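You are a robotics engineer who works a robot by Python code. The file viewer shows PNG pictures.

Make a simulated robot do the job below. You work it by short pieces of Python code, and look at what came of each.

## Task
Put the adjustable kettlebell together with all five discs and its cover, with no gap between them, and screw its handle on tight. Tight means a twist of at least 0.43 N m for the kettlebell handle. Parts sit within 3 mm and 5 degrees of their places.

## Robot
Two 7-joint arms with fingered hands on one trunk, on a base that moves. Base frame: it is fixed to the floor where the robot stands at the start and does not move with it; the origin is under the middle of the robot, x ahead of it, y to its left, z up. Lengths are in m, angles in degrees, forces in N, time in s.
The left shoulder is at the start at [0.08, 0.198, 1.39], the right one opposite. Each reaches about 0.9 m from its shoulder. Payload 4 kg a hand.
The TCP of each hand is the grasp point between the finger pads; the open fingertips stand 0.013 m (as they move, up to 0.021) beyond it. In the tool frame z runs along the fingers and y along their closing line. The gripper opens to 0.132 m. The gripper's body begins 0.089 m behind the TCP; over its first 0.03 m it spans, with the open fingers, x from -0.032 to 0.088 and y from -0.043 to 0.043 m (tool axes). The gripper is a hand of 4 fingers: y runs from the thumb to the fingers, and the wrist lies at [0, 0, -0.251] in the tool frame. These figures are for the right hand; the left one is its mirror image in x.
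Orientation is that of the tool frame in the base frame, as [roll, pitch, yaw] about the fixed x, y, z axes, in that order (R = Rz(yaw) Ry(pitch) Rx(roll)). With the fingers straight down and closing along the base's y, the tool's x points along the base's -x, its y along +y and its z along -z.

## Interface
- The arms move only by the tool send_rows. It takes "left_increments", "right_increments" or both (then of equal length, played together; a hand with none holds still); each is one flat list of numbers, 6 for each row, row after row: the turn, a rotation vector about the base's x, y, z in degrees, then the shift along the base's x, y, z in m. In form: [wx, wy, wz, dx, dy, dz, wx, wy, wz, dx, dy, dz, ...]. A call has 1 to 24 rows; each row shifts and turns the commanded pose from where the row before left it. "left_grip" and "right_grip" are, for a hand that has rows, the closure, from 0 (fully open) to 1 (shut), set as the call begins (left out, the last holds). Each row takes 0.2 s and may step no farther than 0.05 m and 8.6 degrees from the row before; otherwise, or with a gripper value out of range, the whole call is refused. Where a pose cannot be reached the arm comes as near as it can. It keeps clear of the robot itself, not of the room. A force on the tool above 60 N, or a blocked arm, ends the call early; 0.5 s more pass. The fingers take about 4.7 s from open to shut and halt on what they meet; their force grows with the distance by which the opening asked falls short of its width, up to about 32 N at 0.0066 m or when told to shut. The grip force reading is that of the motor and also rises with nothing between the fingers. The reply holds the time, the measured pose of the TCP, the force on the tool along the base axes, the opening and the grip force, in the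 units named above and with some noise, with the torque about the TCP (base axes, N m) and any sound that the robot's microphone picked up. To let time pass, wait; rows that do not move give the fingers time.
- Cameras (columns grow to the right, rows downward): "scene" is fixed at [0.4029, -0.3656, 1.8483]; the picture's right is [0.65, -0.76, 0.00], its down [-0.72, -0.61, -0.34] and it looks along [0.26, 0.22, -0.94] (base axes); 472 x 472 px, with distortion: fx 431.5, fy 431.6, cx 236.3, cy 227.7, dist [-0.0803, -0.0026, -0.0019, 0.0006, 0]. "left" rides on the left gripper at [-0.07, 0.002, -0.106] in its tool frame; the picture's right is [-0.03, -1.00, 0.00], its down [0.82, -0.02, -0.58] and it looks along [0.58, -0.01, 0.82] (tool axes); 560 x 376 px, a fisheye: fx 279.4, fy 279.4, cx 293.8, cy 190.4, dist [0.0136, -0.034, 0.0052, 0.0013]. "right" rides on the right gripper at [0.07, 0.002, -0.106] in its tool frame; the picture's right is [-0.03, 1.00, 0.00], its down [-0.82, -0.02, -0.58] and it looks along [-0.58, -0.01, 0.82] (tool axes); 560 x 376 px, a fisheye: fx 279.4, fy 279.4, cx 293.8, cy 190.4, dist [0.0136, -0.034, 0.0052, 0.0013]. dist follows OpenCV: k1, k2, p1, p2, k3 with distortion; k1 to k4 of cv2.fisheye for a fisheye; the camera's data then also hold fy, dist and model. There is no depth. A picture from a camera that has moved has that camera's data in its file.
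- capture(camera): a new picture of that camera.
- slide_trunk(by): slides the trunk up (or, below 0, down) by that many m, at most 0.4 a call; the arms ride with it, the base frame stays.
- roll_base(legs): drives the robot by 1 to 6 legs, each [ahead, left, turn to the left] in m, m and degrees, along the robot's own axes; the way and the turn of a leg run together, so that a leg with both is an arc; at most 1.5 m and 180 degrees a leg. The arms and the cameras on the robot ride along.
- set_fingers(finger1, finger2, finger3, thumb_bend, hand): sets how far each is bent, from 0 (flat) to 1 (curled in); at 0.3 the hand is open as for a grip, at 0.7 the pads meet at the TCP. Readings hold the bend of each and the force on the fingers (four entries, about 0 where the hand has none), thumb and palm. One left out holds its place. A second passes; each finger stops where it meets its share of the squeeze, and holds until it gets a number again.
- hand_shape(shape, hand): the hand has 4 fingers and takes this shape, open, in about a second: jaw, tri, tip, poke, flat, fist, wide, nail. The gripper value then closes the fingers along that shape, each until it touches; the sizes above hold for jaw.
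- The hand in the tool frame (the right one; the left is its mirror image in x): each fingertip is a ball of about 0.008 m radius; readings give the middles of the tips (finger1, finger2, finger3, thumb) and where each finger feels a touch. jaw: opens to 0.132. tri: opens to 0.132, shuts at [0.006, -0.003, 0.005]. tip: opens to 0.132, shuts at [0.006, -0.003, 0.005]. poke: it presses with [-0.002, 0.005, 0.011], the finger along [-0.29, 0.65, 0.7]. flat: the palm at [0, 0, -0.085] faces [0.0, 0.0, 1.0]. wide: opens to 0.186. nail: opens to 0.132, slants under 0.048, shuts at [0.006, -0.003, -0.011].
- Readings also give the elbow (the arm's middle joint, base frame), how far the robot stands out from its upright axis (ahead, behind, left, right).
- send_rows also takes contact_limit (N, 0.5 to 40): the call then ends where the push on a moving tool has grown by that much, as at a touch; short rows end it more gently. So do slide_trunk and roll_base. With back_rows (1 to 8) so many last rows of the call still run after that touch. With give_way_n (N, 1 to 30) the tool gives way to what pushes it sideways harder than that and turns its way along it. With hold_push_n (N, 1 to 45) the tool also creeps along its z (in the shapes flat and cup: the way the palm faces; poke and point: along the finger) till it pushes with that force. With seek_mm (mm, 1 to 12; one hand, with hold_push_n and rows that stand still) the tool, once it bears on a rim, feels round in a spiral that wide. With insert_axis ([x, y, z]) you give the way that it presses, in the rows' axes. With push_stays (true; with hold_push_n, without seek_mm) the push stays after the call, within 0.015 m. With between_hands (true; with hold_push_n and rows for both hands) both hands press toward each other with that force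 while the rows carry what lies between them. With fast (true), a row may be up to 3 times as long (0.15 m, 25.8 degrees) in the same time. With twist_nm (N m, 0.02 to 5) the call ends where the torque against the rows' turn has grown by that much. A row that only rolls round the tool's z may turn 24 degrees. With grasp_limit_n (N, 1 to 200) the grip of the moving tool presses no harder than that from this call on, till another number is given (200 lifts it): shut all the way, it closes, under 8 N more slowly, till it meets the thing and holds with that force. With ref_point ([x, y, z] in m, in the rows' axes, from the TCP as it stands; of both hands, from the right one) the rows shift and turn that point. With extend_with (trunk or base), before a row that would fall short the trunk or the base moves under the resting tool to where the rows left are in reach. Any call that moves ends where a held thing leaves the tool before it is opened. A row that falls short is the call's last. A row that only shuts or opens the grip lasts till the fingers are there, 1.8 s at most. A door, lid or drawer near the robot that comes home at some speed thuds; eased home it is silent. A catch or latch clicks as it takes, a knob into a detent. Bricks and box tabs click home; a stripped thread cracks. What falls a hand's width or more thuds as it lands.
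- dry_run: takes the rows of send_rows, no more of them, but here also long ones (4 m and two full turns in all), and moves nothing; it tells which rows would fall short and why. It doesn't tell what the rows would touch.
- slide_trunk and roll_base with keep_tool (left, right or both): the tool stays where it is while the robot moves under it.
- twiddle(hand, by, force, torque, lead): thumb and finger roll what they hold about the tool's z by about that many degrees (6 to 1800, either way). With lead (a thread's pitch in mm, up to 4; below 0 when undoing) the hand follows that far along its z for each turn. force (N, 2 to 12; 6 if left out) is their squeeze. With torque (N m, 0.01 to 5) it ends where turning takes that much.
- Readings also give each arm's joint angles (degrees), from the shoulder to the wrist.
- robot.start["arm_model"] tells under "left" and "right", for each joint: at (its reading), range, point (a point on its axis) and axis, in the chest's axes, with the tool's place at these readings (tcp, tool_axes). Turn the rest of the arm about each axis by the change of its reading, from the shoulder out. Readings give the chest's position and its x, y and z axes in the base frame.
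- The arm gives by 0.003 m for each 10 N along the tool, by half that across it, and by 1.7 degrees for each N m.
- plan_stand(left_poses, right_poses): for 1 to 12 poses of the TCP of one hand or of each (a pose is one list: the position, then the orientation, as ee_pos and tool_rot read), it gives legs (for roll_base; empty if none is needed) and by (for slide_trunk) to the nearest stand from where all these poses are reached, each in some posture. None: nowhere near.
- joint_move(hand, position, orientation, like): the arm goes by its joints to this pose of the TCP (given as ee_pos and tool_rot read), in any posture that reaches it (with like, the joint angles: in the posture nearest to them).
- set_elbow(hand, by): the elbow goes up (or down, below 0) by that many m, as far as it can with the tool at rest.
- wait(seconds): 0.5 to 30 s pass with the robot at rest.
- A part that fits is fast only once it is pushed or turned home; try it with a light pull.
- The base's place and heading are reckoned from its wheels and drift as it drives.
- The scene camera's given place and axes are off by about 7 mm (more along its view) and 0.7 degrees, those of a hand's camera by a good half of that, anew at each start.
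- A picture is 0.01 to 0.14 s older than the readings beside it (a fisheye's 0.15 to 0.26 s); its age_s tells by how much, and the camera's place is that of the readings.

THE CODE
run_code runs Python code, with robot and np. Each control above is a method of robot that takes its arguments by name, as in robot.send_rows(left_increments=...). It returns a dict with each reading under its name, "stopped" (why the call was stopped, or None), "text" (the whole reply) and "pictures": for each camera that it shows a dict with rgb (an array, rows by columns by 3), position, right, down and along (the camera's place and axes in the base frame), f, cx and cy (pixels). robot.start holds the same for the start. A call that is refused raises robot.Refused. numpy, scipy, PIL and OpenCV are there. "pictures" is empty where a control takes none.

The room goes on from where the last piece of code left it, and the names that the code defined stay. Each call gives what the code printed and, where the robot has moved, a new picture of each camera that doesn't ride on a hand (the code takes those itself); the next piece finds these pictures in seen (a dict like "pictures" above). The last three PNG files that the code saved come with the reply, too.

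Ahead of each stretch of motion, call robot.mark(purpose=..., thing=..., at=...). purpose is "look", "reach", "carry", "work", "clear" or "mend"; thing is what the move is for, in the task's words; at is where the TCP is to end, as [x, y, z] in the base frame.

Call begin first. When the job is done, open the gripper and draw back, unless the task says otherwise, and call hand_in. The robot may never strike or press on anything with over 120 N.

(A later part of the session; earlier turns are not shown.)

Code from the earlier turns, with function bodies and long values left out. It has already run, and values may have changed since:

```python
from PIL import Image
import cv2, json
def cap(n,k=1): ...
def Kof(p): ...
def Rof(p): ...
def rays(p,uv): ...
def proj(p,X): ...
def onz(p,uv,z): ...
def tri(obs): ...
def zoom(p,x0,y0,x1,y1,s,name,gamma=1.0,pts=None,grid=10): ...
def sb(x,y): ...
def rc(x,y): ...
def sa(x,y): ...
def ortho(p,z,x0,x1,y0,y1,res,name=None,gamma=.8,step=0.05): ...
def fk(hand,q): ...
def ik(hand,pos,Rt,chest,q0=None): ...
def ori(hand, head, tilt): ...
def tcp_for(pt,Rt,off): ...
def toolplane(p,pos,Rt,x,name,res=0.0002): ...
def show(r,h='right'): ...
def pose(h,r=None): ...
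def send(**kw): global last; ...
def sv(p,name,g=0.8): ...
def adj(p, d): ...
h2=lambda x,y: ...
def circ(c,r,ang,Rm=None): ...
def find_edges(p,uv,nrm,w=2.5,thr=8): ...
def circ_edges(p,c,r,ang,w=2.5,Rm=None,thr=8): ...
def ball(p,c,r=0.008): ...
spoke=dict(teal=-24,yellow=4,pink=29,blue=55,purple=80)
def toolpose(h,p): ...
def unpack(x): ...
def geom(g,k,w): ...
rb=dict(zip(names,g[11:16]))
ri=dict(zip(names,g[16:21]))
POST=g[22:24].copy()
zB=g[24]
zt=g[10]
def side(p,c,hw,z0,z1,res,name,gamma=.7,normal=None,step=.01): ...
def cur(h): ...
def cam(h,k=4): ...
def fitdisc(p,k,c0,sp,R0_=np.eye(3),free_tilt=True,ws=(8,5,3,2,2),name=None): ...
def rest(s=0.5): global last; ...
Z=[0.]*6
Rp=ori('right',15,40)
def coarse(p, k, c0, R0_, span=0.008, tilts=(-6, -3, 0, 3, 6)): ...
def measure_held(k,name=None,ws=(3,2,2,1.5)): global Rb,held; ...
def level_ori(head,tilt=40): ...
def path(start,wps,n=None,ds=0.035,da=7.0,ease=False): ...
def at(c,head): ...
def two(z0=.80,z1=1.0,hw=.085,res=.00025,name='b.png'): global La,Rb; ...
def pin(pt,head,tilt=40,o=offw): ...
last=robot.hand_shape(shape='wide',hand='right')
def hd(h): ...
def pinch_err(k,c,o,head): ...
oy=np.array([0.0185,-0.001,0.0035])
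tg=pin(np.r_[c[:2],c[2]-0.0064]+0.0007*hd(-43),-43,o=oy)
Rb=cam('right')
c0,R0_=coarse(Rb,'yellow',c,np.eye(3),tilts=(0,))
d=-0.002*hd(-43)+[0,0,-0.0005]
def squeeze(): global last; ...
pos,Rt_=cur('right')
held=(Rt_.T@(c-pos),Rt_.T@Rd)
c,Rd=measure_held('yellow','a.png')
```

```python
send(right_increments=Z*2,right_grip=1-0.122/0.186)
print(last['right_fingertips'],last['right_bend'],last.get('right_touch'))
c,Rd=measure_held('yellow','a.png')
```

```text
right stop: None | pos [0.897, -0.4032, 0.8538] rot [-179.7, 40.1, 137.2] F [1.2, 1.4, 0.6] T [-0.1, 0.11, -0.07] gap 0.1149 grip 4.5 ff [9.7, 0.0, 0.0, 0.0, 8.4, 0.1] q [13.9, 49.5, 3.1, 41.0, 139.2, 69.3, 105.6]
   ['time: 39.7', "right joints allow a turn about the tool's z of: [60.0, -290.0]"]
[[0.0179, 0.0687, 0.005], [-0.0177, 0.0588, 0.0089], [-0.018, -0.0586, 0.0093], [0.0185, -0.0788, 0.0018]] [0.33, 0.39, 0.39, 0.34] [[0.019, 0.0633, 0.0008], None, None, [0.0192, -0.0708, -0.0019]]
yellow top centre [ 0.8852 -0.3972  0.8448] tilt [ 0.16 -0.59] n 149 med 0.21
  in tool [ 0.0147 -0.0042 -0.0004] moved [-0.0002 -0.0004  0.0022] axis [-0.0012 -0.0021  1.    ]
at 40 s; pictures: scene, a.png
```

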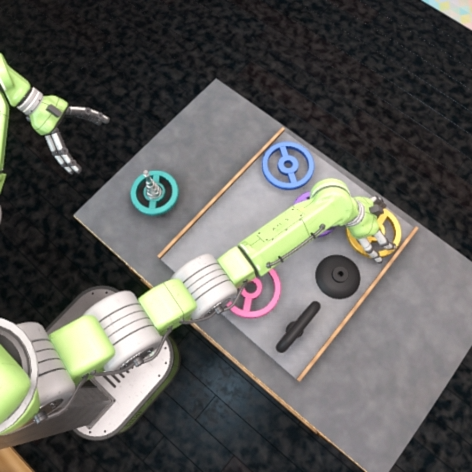

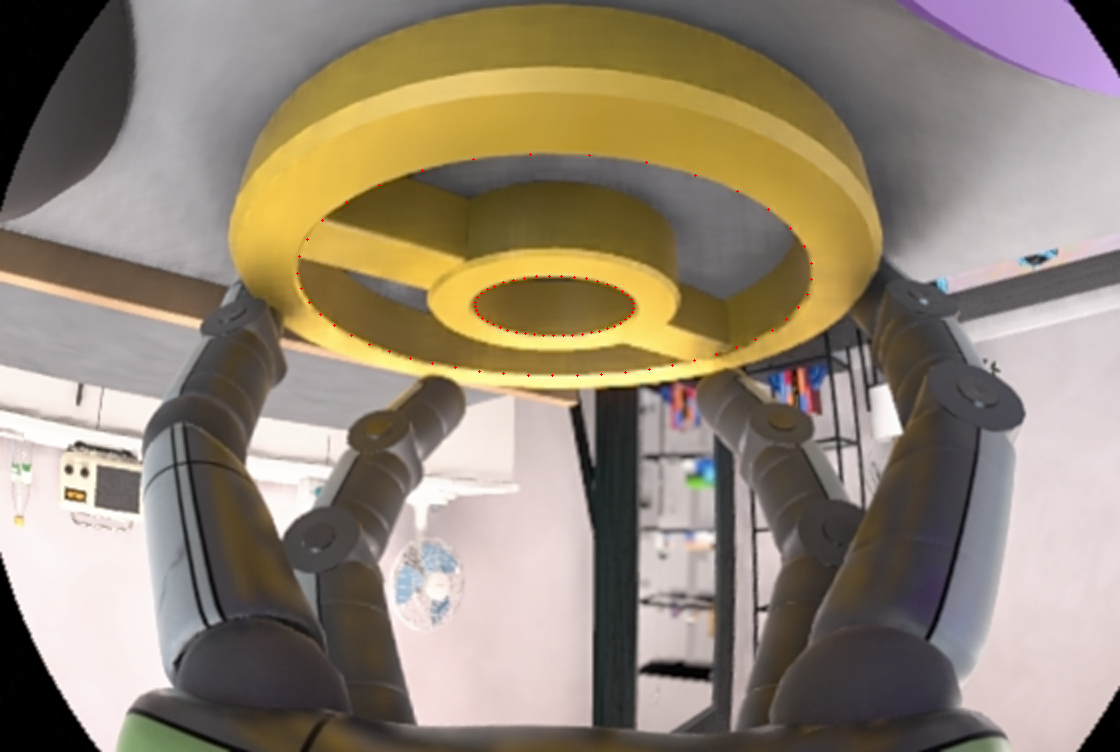

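```python
squeeze()
c,Rd=measure_held('yellow','a.png')
def rel():
    for n,pts in(('tips',last['right_fingertips']),('touch',last.get('right_touch') or [])):
        o=[]
        for t in pts:
            if t is None: continue
            d=np.array(t)-held[0]; up=held[1][:,2]; fw=np.cross([0,1,0],up); o.append((round(d@fw,4),round(d[1],4),round(d@up,4)))
        print(n,'(fwd,left,up)',np.array(o).tolist())
rel()
```

```text
right stop: None | pos [0.8949, -0.4039, 0.8534] rot [-179.5, 40.1, 137.4] F [-0.6, -1.9, 0.3] T [-0.25, 0.19, 0.04] gap 0.1301 grip 12.3 ff [11.1, 0.0, 0.0, 0.0, 12.9, 0.0] q [14.0, 49.5, 3.0, 40.9, 139.2, 69.2, 105.4]
[[0.0186, 0.0727, 0.0033], [-0.0179, 0.0724, 0.0053], [-0.0178, -0.0735, 0.0042], [0.0179, -0.0735, 0.0048]] [0.31, 0.31, 0.31, 0.32] [[0.0187, 0.0671, -0.0014], None, None, [0.0178, -0.068, 0.0016]] 40.6
yellow top centre [ 0.8863 -0.396   0.8449] tilt [-0.01 -0.02] n 154 med 0.25
  in tool [ 0.0144 -0.0007 -0.0017] moved [-0.0004  0.0035 -0.0013] axis [0.0022 0.0007 1.    ]
tips (fwd,left,up) [[-0.0, 0.0734, -0.0071], [0.0292, 0.0731, 0.0149], [0.0284, -0.0728, 0.0168], [0.0015, -0.0728, -0.0067]]
touch (fwd,left,up) [[-0.0031, 0.0678, -0.0035], [-0.0005, -0.0673, -0.0042]]
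at 41 s; pictures: scene, a.png
```

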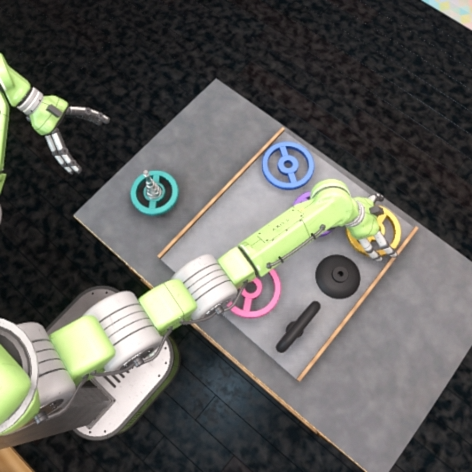

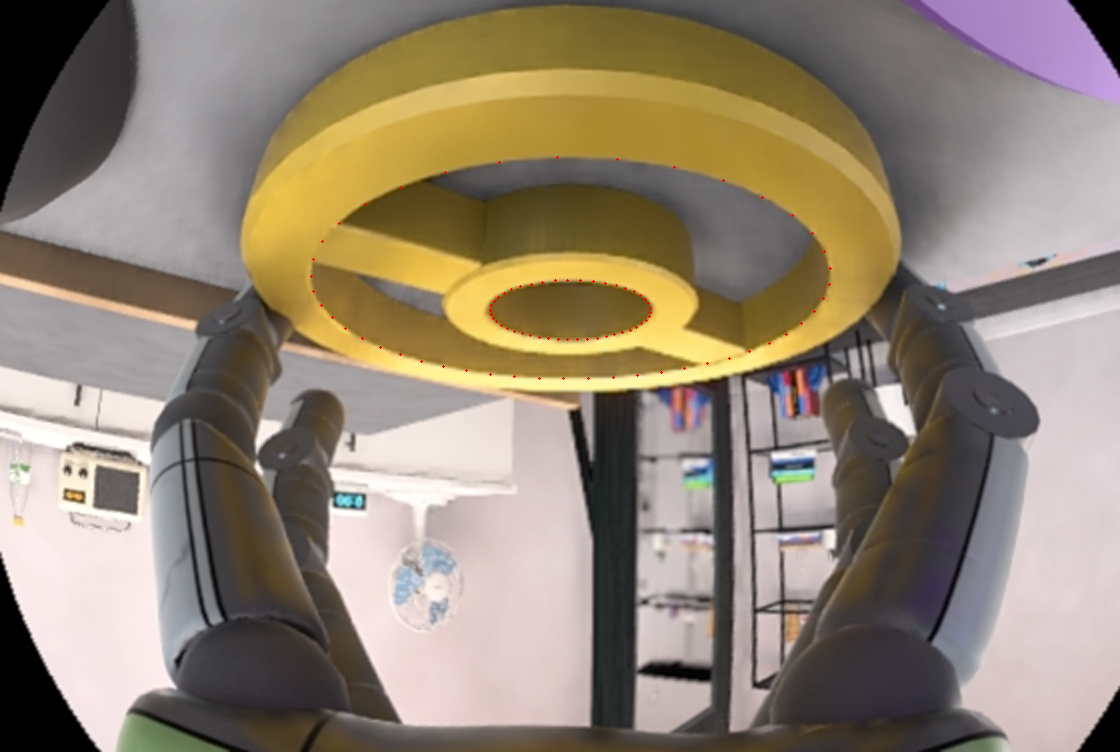

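```python
robot.mark(purpose='carry',thing='yellow disc',at=tcp_for(np.r_[POST,zB+.032],Rp,held[0]).tolist())
send(right_increments=[0,0,0,0,0,.004]+[0,0,0,-0.001,0.001,.008]+[0,0,0,-0.002,0.003,.009]+[0,0,0,-0.002,0.003,.005]+Z*2)
print(last.get('right_mean force'))
c,Rd=measure_held('yellow','a.png'); rel()
```

```text
right stop: stopped in row 6 (right hand): the held thing left the tool; the commanded pose is now the measured one | pos [0.8916, -0.3974, 0.8778] rot [179.8, 40.2, 136.9] F [-0.2, 0.8, -0.1] T [0.0, -0.01, 0.02] gap 0.0922 grip 0.0 ff [0.0, 0.1, 0.0, 0.0, 0.0, 0.1] q [13.5, 45.3, 7.7, 46.7, 138.0, 76.3, 101.2]
   ['time: 42.1', "right joints allow a turn about the tool's z of: [70.0, -280.0]", 'stopped in row 6 (right hand): the held thing left the tool; the commanded pose is now the measured one']
[-0.05, 0.39, 0.01]
yellow top centre [ 0.8754 -0.3828  0.8631] tilt [-0.29  0.01] n 43 med 0.37
  in tool [ 0.0257 -0.0017 -0.0014] moved [ 0.0114 -0.001   0.0003] axis [-0.0802  0.0729  0.9941]
tips (fwd,left,up) [[0.0109, 0.0525, -0.003], [0.0394, 0.0753, 0.0188], [0.0393, -0.0718, 0.0198], [0.0115, -0.0546, -0.0039]]
touch (fwd,left,up) []
at 42 s; pictures: scene, a.png
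```

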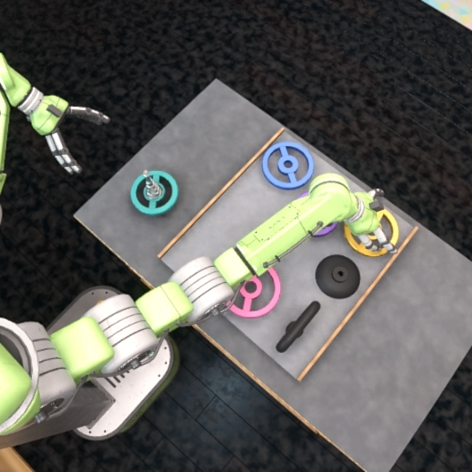

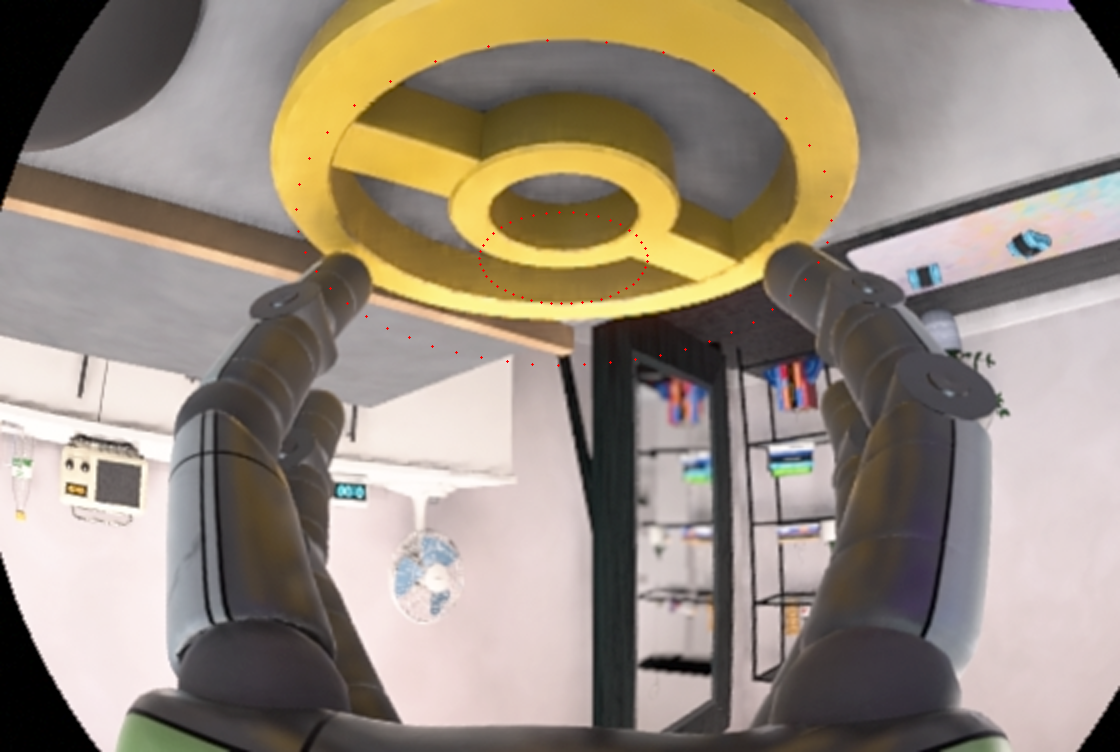

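```python
def locate(k,c_guess,name=None,span=0.008):
    global Rb
    Rb=cam('right'); c0,R0_=coarse(Rb,k,np.array(c_guess),np.eye(3),span=span,tilts=(0,)); return fitdisc(Rb,k,c0,spoke[k],ws=(3,2,2,1.5),name=name)
c,Rd=locate('yellow',(0.884,-0.393,0.8444),span=0.012)
oh=np.array([0.018,0,0.012])
robot.mark(purpose='mend',thing='yellow disc',at=pin(np.r_[c[:2],0.838],-25,35,oh)[0].tolist())
rows=path(cur('right'),[pin(np.r_[c[:2],0.861],-25,35,oh)],n=6)+Z*2
print(robot.dry_run(right_increments=rows)['text'])
send(right_increments=rows,right_grip=1-0.062/0.186); print(last['right_fingertips'],last['right_bend'])
c,Rd=locate('yellow',c,'a.png')
ortho(Rb,zt,c[0]-.08,c[0]+.08,c[1]-.08,c[1]+.08,.0003,'b.png',step=.02)
pos,Rt_=cur('right'); a=toolplane(Rb,pos,Rt_,0.018,None)
for t in last['right_fingertips']: cv2.circle(a,(int((t[1]+.12)/.0002),int((t[2]+.1)/.0002)),40,(255,0,0),1)
Image.fromarray(a).save('c.png')
```

```text
yellow top centre [ 0.8815 -0.3895  0.8462] tilt [ 0.7  -0.03] n 153 med 0.3
every row is in reach
right fingertips at the last pose, as now bent (base frame): [[0.9, -0.342, 0.865], [0.935, -0.335, 0.887], [0.873, -0.467, 0.887], [0.855, -0.44, 0.862]]
right stop: None | pos [0.8881, -0.394, 0.8805] rot [179.6, 35.1, 154.6] F [0.2, -0.2, -0.7] T [0.0, 0.01, 0.01] gap 0.0609 grip 0.0 ff [0.0, 0.0, 0.0, 0.1, 0.0, 0.0] q [18.4, 43.8, 10.8, 47.8, 153.4, 79.5, 74.9]
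   ['time: 44.0', "right joints allow a turn about the tool's z of: [90.0, -250.0]"]
[[0.0184, 0.0379, 0.0048], [-0.0184, 0.0383, 0.0047], [-0.0183, -0.0379, 0.0048], [0.0178, -0.0387, 0.0052]] [0.52, 0.52, 0.52, 0.51]
yellow top centre [ 0.8811 -0.3906  0.8472] tilt [ 0.86 -0.24] n 138 med 0.37
at 44 s; pictures: scene, a.png, b.png, c.png
```

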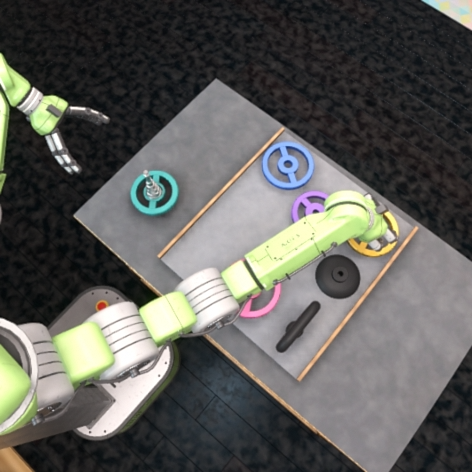

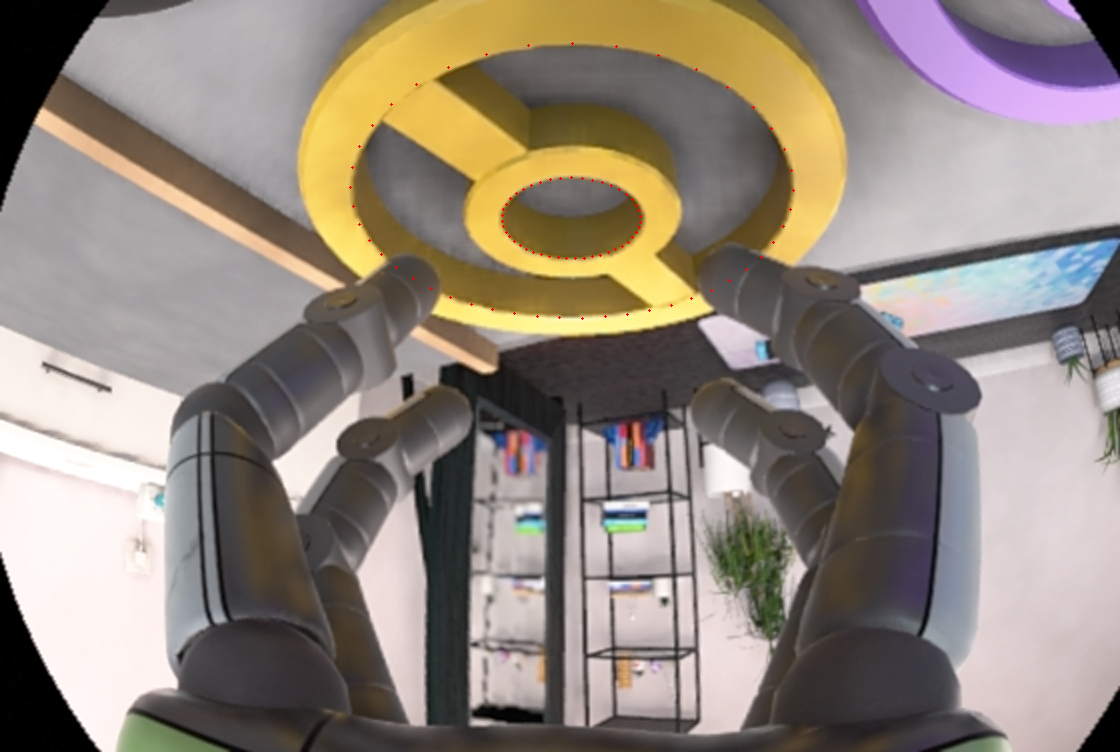

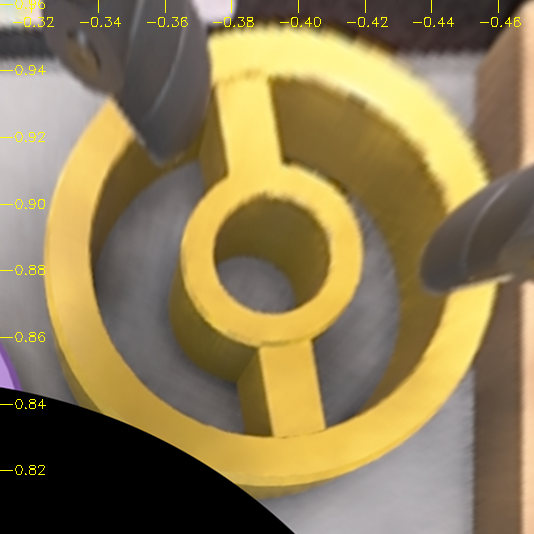

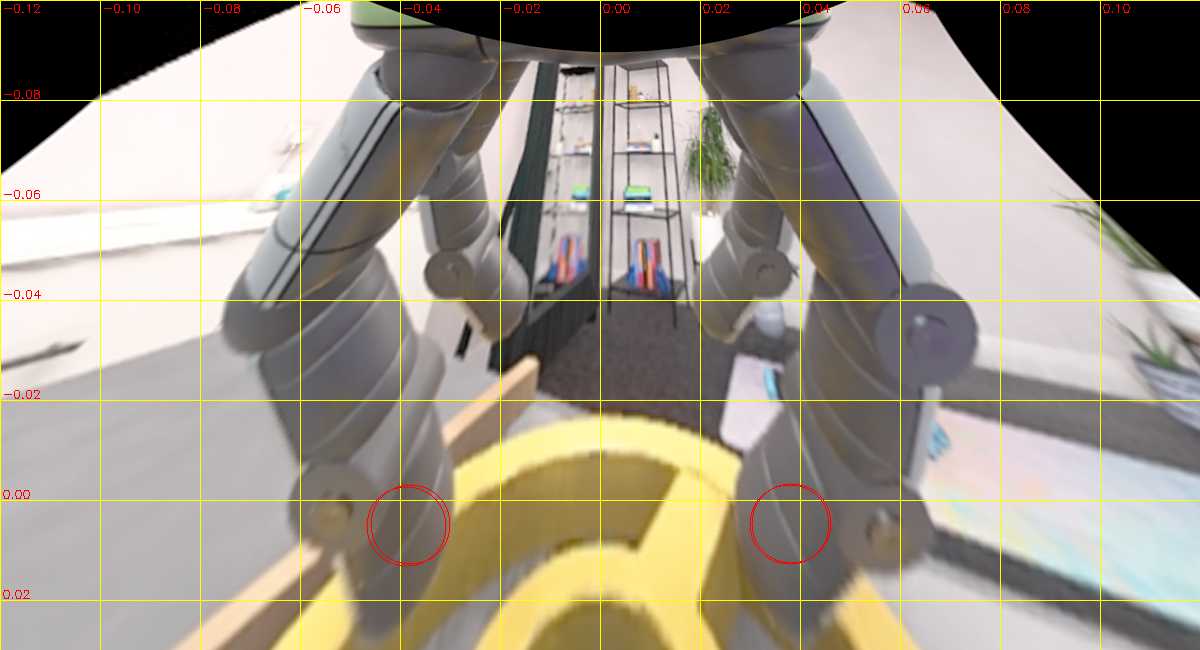

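```python
rb['yellow']=.0173; ri['yellow']=.0537; spoke['yellow']=8
c,Rd=locate('yellow',c)
def tolevel(c,z=0.8444): o=Rb['position']; return o+(c-o)*(z-o[2])/(c[2]-o[2])
print(tolevel(c)); c=(c+tolevel(c))/2
oh=np.array([0.018,0,0.005])
tg=pin(np.r_[c[:2],0.8381]+0.0005*hd(-25),-25,35,oh)
send(right_increments=path(cur('right'),[(tg[0]+[0,0,.017],tg[1]),tg],ds=0.005)+Z,contact_limit=5)
print(cur('right')[0]-tg[0])
c,Rd=locate('yellow',c,'a.png'); e=pinch_err('yellow',c,oh,-25)
```

```text
yellow top centre [ 0.8824 -0.3909  0.8463] tilt [0.53 0.12] n 149 med 0.18
[ 0.8847 -0.3921  0.8444]
right stop: None | pos [0.8946, -0.3963, 0.854] rot [-179.9, 35.0, 155.3] F [-0.6, -0.5, 3.2] T [0.21, 0.0, 0.02] gap 0.0616 grip 0.1 ff [3.8, 0.0, 0.0, 0.0, 0.1, 0.0] q [18.5, 48.2, 5.8, 41.9, 156.0, 71.7, 77.4]
   ['time: 45.9', "right joints allow a turn about the tool's z of: [90.0, -250.0]"]
[ 0.0008 -0.0002  0.0007]
yellow top centre [ 0.8826 -0.3918  0.8444] tilt [0.24 0.42] n 138 med 0.17
pinch - top centre: fwd 0.0021 left 0.0008 up -0.0055
at 46 s; pictures: scene, a.png
```

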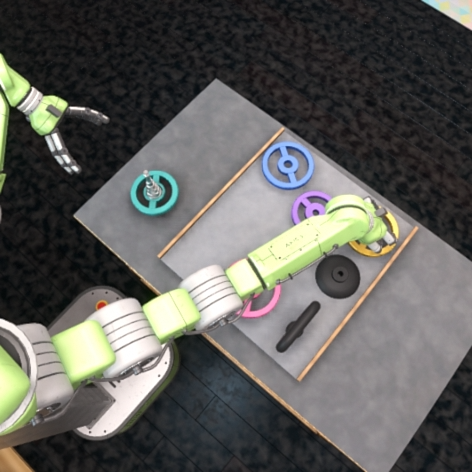

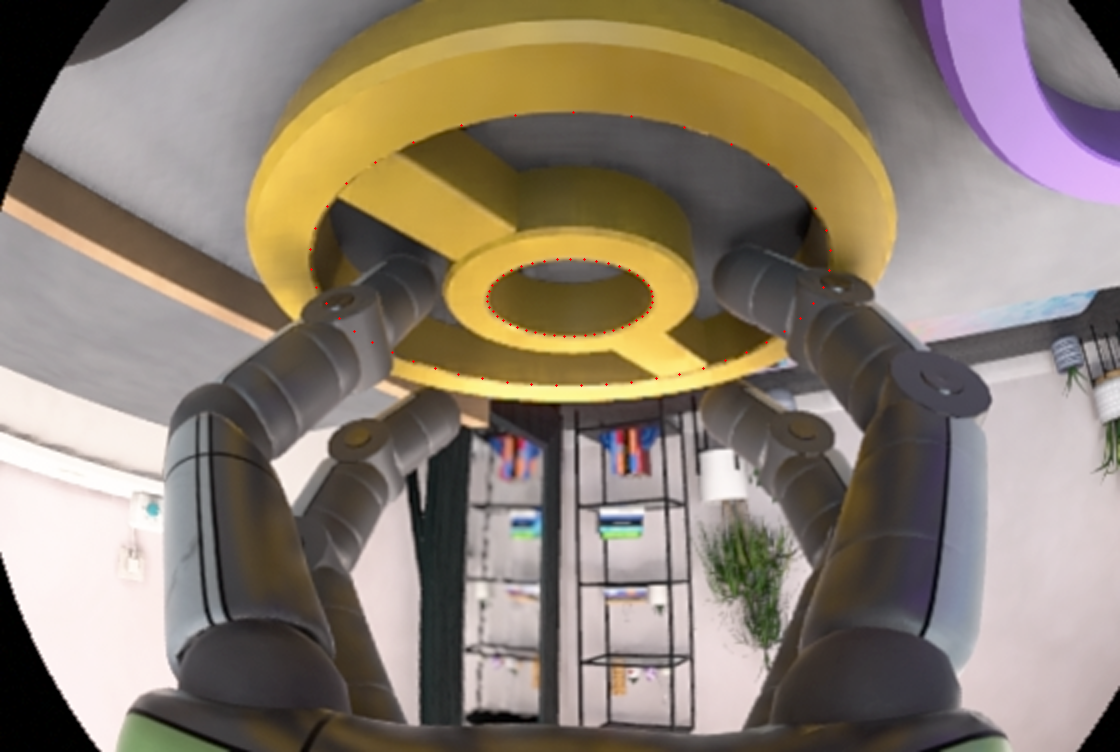

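```python
pos,Rt_=cur('right'); held=(Rt_.T@(c-pos),Rt_.T@Rd); rel()
d=-0.0009*hd(-25)-0.0005*hd(65)
send(right_increments=[0,0,0]+d.tolist()+Z*2,right_grip=1-0.044/0.186)
print(last['right_fingertips'],last['right_bend'])
c,Rd=measure_held('yellow','a.png'); rel()
```

```text
tips (fwd,left,up) [[0.0017, 0.0387, -0.0057], [0.0319, 0.0396, 0.0147], [0.0315, -0.0378, 0.0153], [0.0024, -0.0379, -0.0055]]
touch (fwd,left,up) [[0.002, 0.0426, -0.0135]]
right stop: None | pos [0.8943, -0.3961, 0.8543] rot [179.8, 34.9, 155.2] F [0.1, 1.4, 3.7] T [0.15, -0.08, 0.0] gap 0.0511 grip 10.9 ff [3.5, 0.0, 0.0, 0.0, 0.1, 0.0] q [18.6, 47.9, 6.0, 42.2, 156.1, 72.0, 77.2]
   ['time: 47.0', "right joints allow a turn about the tool's z of: [90.0, -250.0]"]
[[0.0187, 0.0347, 0.005], [-0.0181, 0.0298, 0.0043], [-0.0182, -0.03, 0.0047], [0.0182, -0.0342, 0.0044]] [0.54, 0.56, 0.57, 0.53]
yellow top centre [ 0.8824 -0.3915  0.8446] tilt [0.   0.11] n 144 med 0.18
  in tool [ 0.0165 -0.0007 -0.0006] moved [0.     0.0001 0.0001] axis [ 0.0083 -0.0058  0.9999]
tips (fwd,left,up) [[0.0015, 0.0354, -0.0059], [0.031, 0.0305, 0.016], [0.0314, -0.0293, 0.0158], [0.0016, -0.0335, -0.0051]]
touch (fwd,left,up) [[0.0035, 0.0354, -0.0151]]
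at 47 s; pictures: scene, a.png
```

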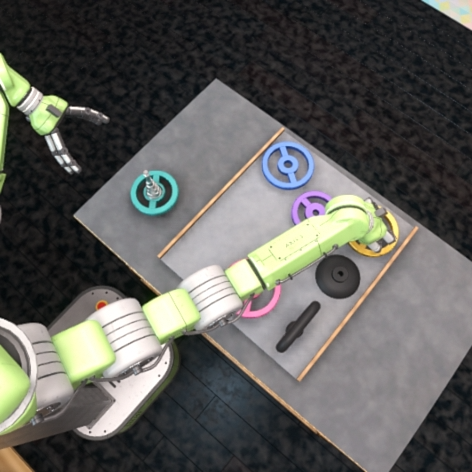

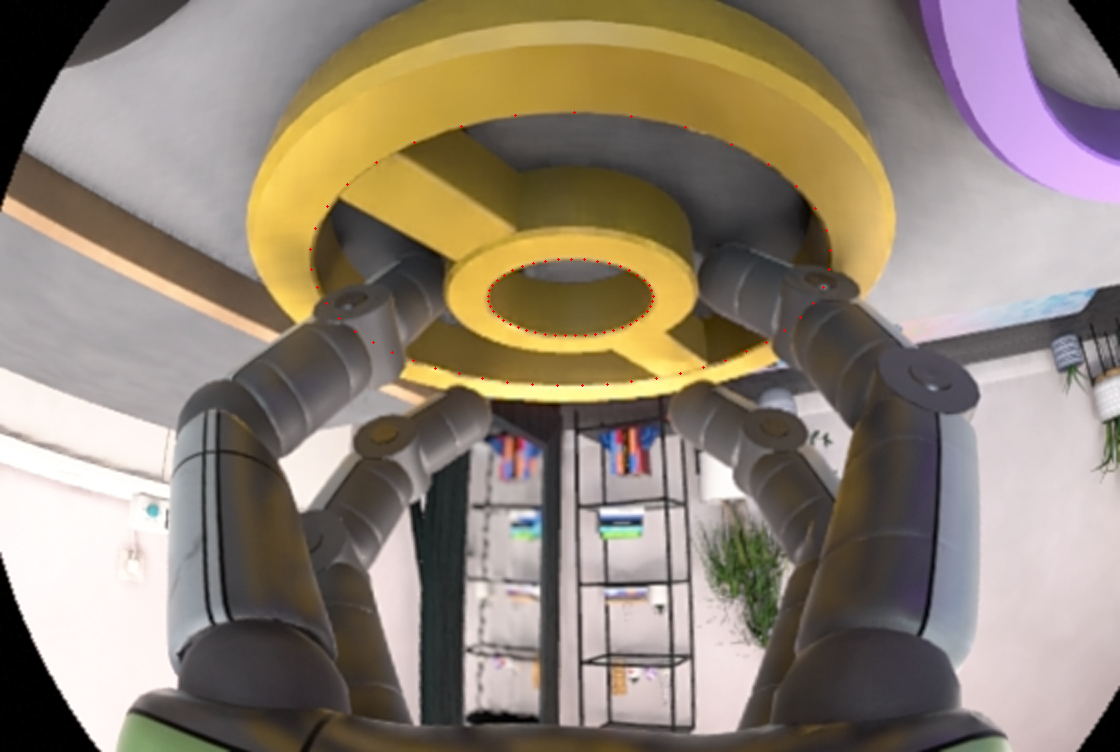

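```python
d=-0.0004*hd(-25)+[0,0,0.0008]
send(right_increments=[0,0,0]+d.tolist()+Z)
rel()
squeeze()
c,Rd=measure_held('yellow','a.png'); rel()
```

```text
right stop: None | pos [0.895, -0.3962, 0.8541] rot [180.0, 35.0, 155.2] F [0.8, -0.1, 2.5] T [0.05, -0.08, -0.03] gap 0.041 grip 0.5 ff [8.0, 0.0, 0.1, 0.0, 3.7, 0.1] q [18.5, 47.6, 6.2, 42.4, 155.8, 72.2, 77.3]
   ['time: 48.0', "right joints allow a turn about the tool's z of: [90.0, -250.0]"]
tips (fwd,left,up) [[0.0022, 0.0328, -0.0055], [0.0305, 0.0193, 0.0163], [0.0305, -0.0187, 0.0163], [0.0027, -0.0325, -0.0065]]
touch (fwd,left,up) [[0.0013, 0.0294, -0.0089], [0.0027, -0.0267, -0.0065]]
right stop: None | pos [0.8942, -0.3972, 0.8563] rot [-179.7, 34.9, 155.4] F [-3.4, -1.7, 7.6] T [0.02, 0.12, -0.01] gap 0.0488 grip 11.8 ff [10.4, 0.0, 0.1, 0.0, 12.8, 0.0] q [18.6, 47.8, 6.3, 42.4, 155.5, 72.6, 77.0]
[[0.0185, 0.0345, 0.0076], [-0.0178, 0.0248, 0.0048], [-0.0184, -0.025, 0.0051], [0.0173, -0.0294, 0.0093]] [0.53, 0.6, 0.6, 0.63] [[0.0198, 0.031, 0.0091], None, None, [0.0181, -0.0235, 0.0106]] 48.9
yellow top centre [ 0.8838 -0.3909  0.845 ] tilt [ 0.15 -0.04] n 141 med 0.17
  in tool [0.0162 0.003  0.0027] moved [-0.0003  0.0037  0.0034] axis [ 0.0094 -0.0014  1.    ]
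tips (fwd,left,up) [[0.001, 0.0315, -0.0054], [0.0289, 0.0218, 0.018], [0.0295, -0.028, 0.0183], [0.0029, -0.0324, -0.0059]]
touch (fwd,left,up) [[0.0008, 0.028, -0.0074], [0.003, -0.0265, -0.0074]]
at 49 s; pictures: scene, a.png
```

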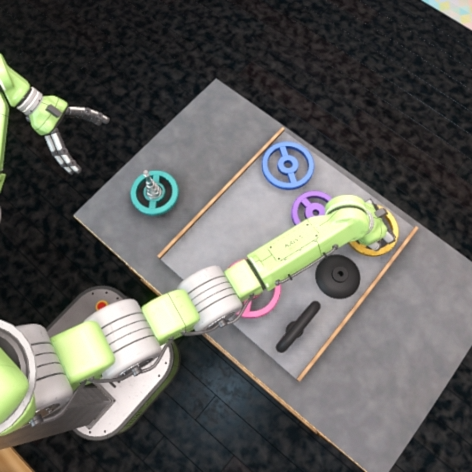

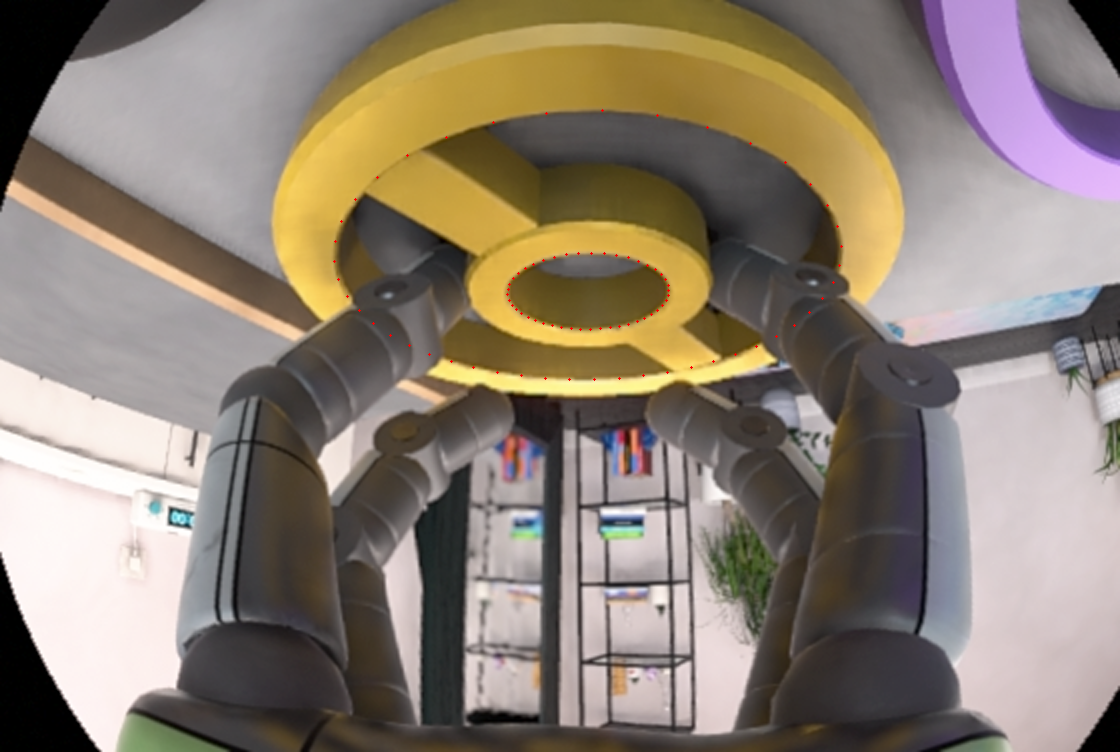

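```python
robot.mark(purpose='carry',thing='yellow disc',at=tcp_for(np.r_[POST,zB+.032],Rp,held[0]).tolist())
send(right_increments=[0,0,0,0,0,.003]+[0,0,0,0,0,.005]+[0,0,0,-0.001,0.001,.007]+[0,0,0,-0.001,0.002,.005]+Z*2)
print(last.get('right_mean force'))
c,Rd=measure_held('yellow','a.png'); rel()
```

```text
right stop: None | pos [0.8903, -0.3931, 0.8707] rot [-179.9, 35.0, 155.4] F [-0.2, -0.6, -8.0] T [-0.05, -0.05, 0.02] gap 0.0493 grip 8.4 ff [8.6, 0.0, 0.0, 0.0, 8.4, 0.0] q [18.3, 44.8, 9.5, 46.3, 153.9, 77.5, 75.1]
   ['time: 50.2', "right joints allow a turn about the tool's z of: [90.0, -250.0]"]
[-0.74, -0.16, -6.99]
yellow top centre [ 0.882  -0.385   0.8567] tilt [-0.32  1.26] n 138 med 0.16
  in tool [0.0169 0.0044 0.0045] moved [0.0007 0.0014 0.0018] axis [0.0312 0.0017 0.9995]
tips (fwd,left,up) [[0.002, 0.0331, -0.004], [0.0281, 0.0204, 0.0207], [0.0287, -0.0294, 0.0203], [0.0002, -0.0317, -0.0048]]
touch (fwd,left,up) [[0.0, 0.026, -0.0044], [0.0031, -0.0272, -0.0055]]
at 50 s; pictures: scene, a.png
```

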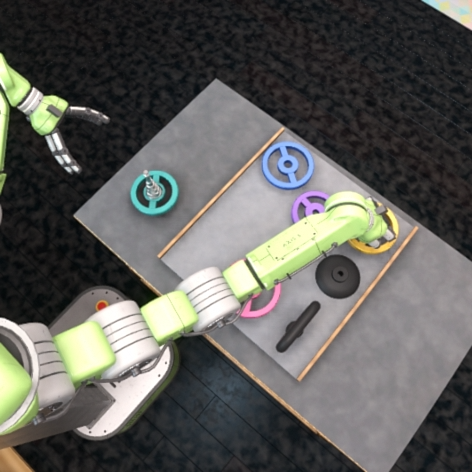

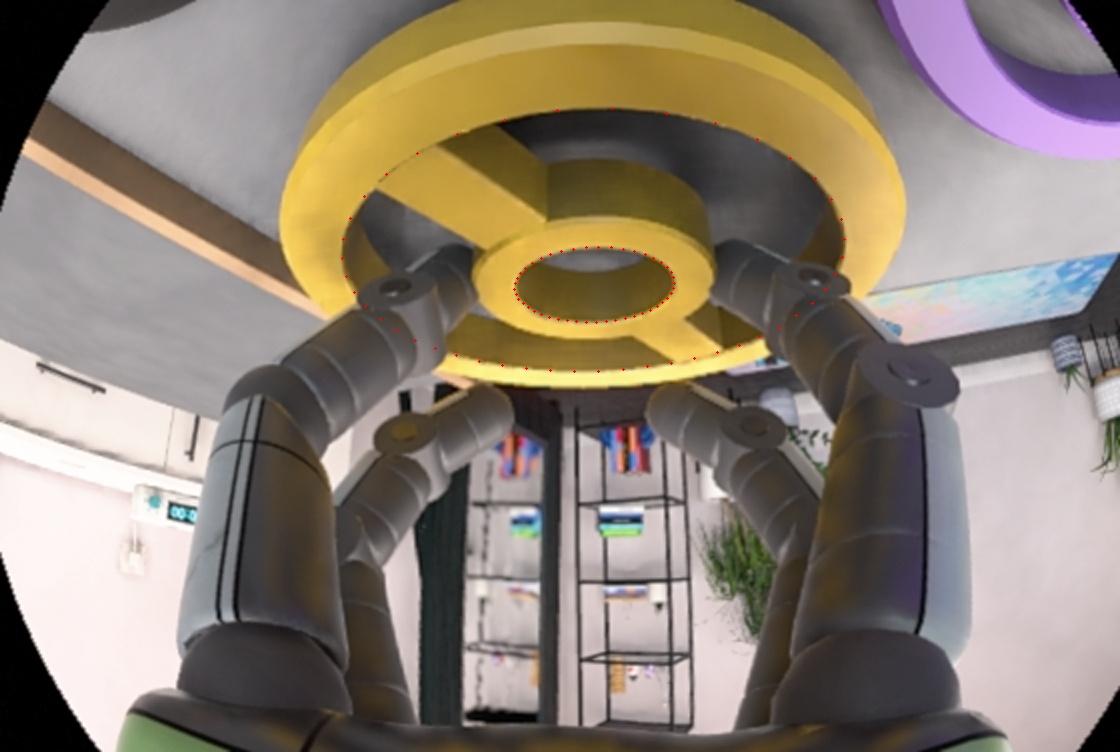

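```python
squeeze()
c,Rd=measure_held('yellow','a.png'); rel()
```

```text
right stop: None | pos [0.8915, -0.3937, 0.8736] rot [-179.7, 34.9, 155.5] F [-0.1, 0.3, -7.1] T [-0.12, -0.01, 0.01] gap 0.0486 grip 14.2 ff [14.5, 0.1, 0.0, 0.0, 14.1, 0.0] q [18.3, 45.0, 9.5, 46.1, 153.7, 77.5, 75.2]
[[0.0183, 0.0431, 0.0089], [-0.0178, 0.0248, 0.0048], [-0.0184, -0.025, 0.0051], [0.0191, -0.0194, 0.0084]] [0.48, 0.6, 0.6, 0.67] [[0.0192, 0.0378, 0.008], None, None, [0.0173, -0.015, 0.0099]] 51.7
yellow top centre [ 0.8864 -0.3788  0.8594] tilt [-0.59  1.2 ] n 142 med 0.18
  in tool [0.017  0.0115 0.0044] moved [ 0.      0.0071 -0.0001] axis [0.0541 0.0153 0.9984]
tips (fwd,left,up) [[0.0016, 0.0316, -0.0034], [0.0278, 0.0133, 0.0212], [0.0285, -0.0365, 0.0199], [0.0007, -0.0309, -0.0053]]
touch (fwd,left,up) [[0.0004, 0.0263, -0.0034], [0.003, -0.0265, -0.0053]]
at 52 s; pictures: scene, a.png
```

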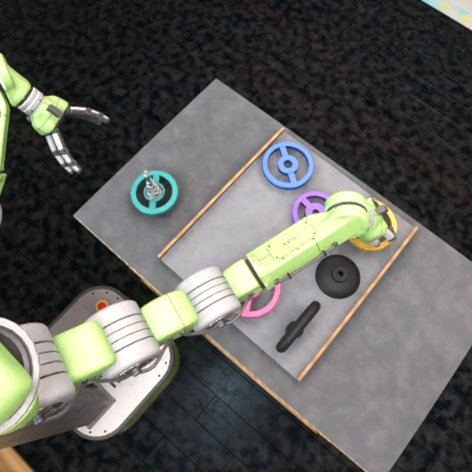

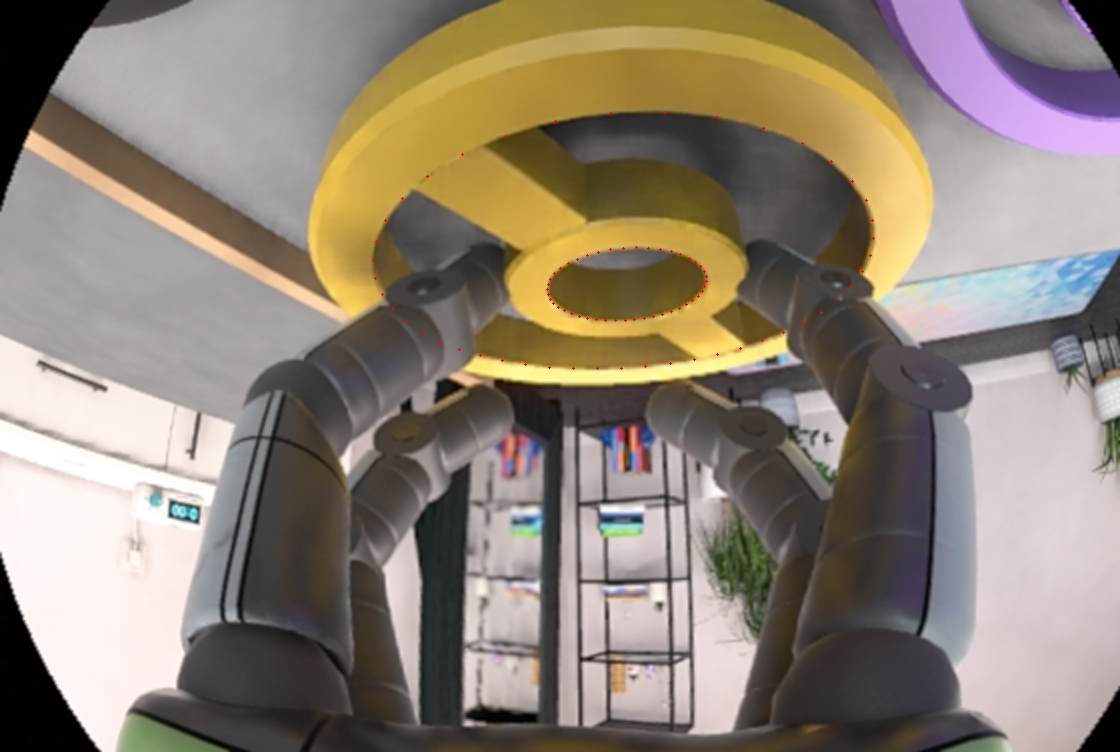

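```python
h0=held[0].copy(); rest(); c,Rd=measure_held('yellow'); rel(); print(last['right_finger forces'])
def at(c,head,tilt=35): R_=level_ori(head,tilt); return (tcp_for(c,R_,held[0]),R_)
rows=path(cur('right'),[at((0.85,-0.33,0.885),-23),at((0.75,-0.14,0.93),-10),at((0.655,0.0,0.992),6),at(np.r_[POST,0.988],15)],ds=.03,da=5,ease=True)+Z*2
d=robot.dry_run(right_increments=rows)['text']; print(len(rows)/6,d)
if d.startswith('every') and np.linalg.norm(held[0]-h0)<0.0006:
    send(right_increments=rows)
    c,Rd=measure_held('yellow','a.png'); rel(); two(z1=1.02)
```

```text
yellow top centre [ 0.8863 -0.3789  0.8592] tilt [-0.21 -0.3 ] n 142 med 0.17
  in tool [0.0169 0.0115 0.0045] moved [-0. -0.  0.] axis [0.0493 0.0189 0.9986]
tips (fwd,left,up) [[0.0016, 0.0316, -0.0034], [0.0279, 0.0133, 0.0211], [0.0286, -0.0365, 0.0197], [0.0006, -0.0309, -0.0053]]
touch (fwd,left,up) [[0.0008, 0.0272, -0.0037], [0.002, -0.0263, -0.0064]]
[14.4, 0.0, 0.0, 0.0, 14.1, 0.0]
23.0 every row is in reach
right fingertips at the last pose, as now bent (base frame): [[0.595, 0.112, 0.984], [0.626, 0.1, 1.009], [0.639, 0.052, 1.007], [0.611, 0.051, 0.982]]
right stop: None | pos [0.6171, 0.0733, 1.0009] rot [177.7, 37.1, -166.8] F [0.4, -0.4, -7.5] T [-0.07, -0.05, -0.03] gap 0.0485 grip 14.0 ff [14.3, 0.1, 0.0, 0.0, 14.2, 0.0] q [-33.6, -10.3, 51.8, 101.6, 118.7, 135.8, 52.6]
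   ['time: 57.6', "right joints allow a turn about the tool's z of: [130.0, -240.0]"]
yellow top centre [0.6032 0.081  0.9871] tilt [-0.    0.14] n 136 med 0.22
  in tool [0.0169 0.0111 0.0043] moved [-0.     -0.0004 -0.0001] axis [ 0.0044 -0.0021  1.    ]
tips (fwd,left,up) [[0.0016, 0.032, -0.0035], [0.0279, 0.0137, 0.021], [0.0286, -0.0361, 0.0197], [0.0007, -0.0305, -0.0054]]
touch (fwd,left,up) [[-0.0003, 0.0274, -0.0039], [0.0029, -0.0264, -0.0063]]
at 58 s; pictures: scene, a.png, b.png
```

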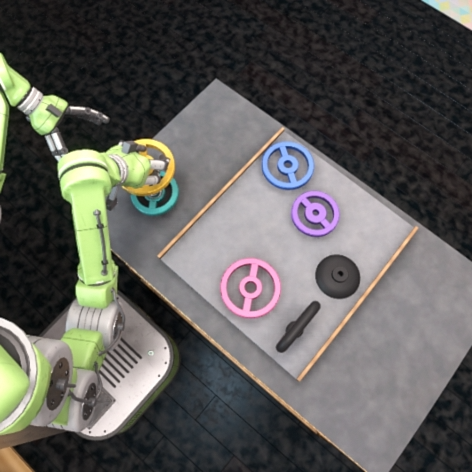

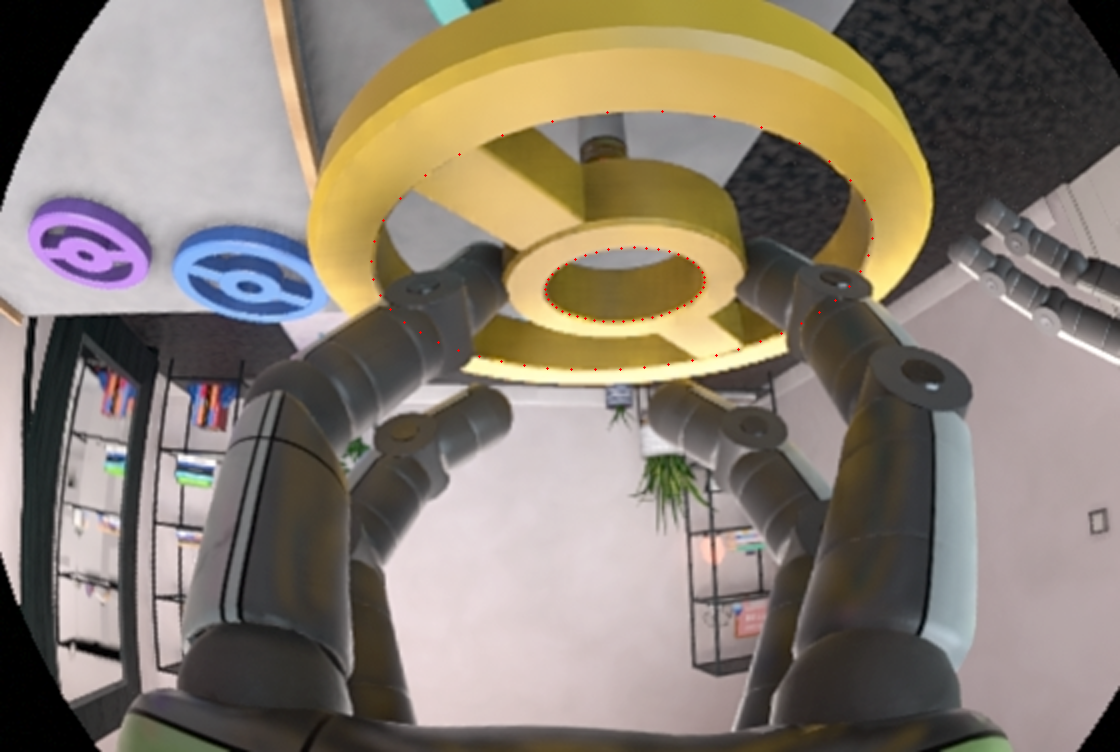

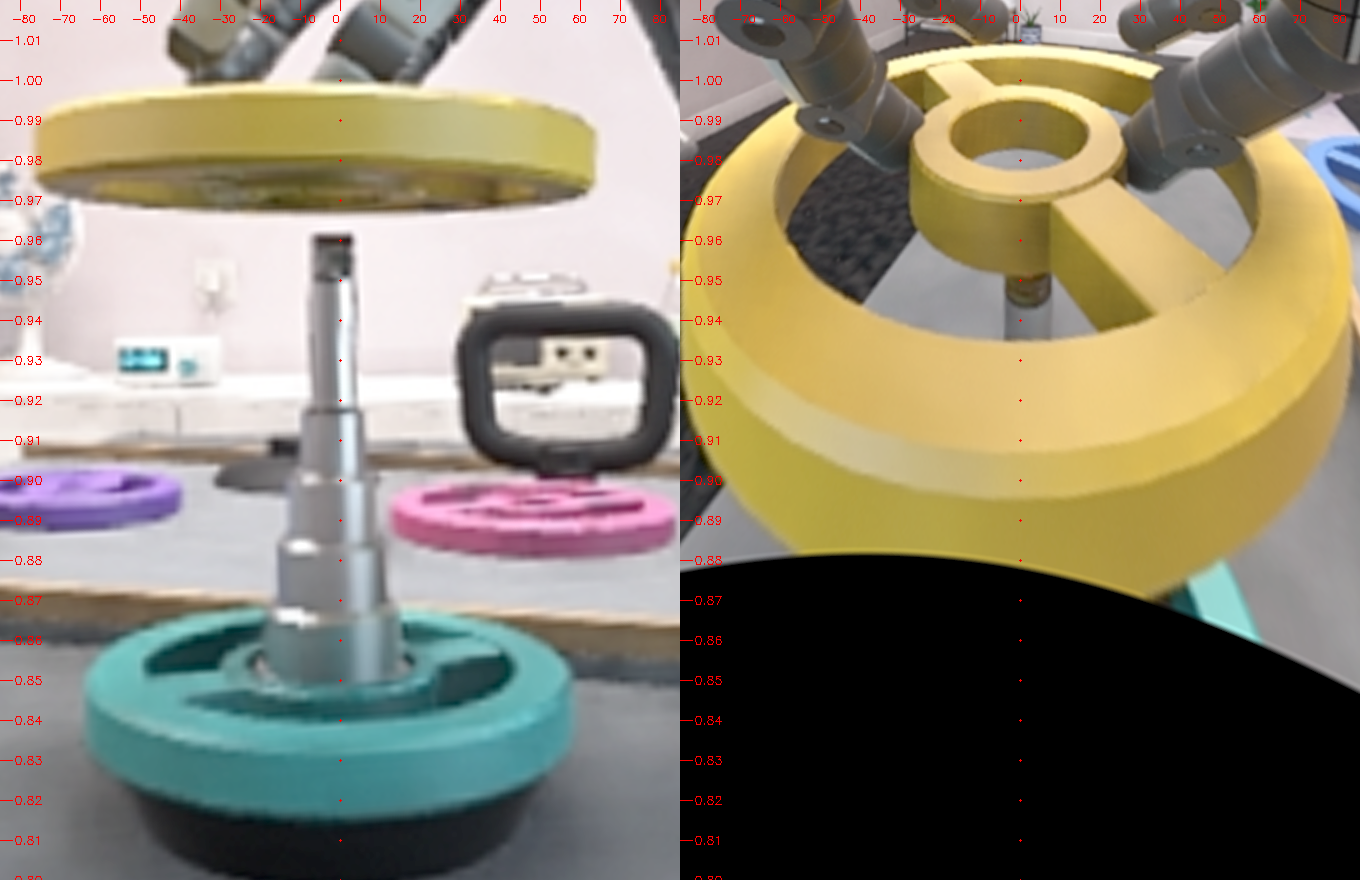

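```python
rows=path(cur('right'),[at(np.r_[POST+[-0.001,-0.0003],0.96],15),at(np.r_[POST+[-0.001,-0.0003],0.894],15)],ds=.018,ease=True)+Z*2
send(right_increments=rows)
c,Rd=measure_held('yellow'); two()
```

```text
right stop: None | pos [0.6138, 0.0698, 0.9095] rot [177.7, 37.1, -166.1] F [-0.2, 0.6, -7.6] T [-0.08, -0.06, 0.0] gap 0.0485 grip 14.3 ff [14.2, 0.0, 0.0, 0.0, 14.3, 0.1] q [-33.4, -12.9, 35.1, 107.8, 132.2, 115.0, 67.0]
   ['time: 59.7', "right joints allow a turn about the tool's z of: [110.0, -250.0]"]
yellow top centre [0.6001 0.0798 0.8949] tilt [-0.11 -0.2 ] n 122 med 0.23
  in tool [0.0168 0.011  0.0046] moved [-0.0001 -0.      0.0003] axis [0.0001 0.0039 1.    ]
at 60 s; pictures: scene, b.png
```

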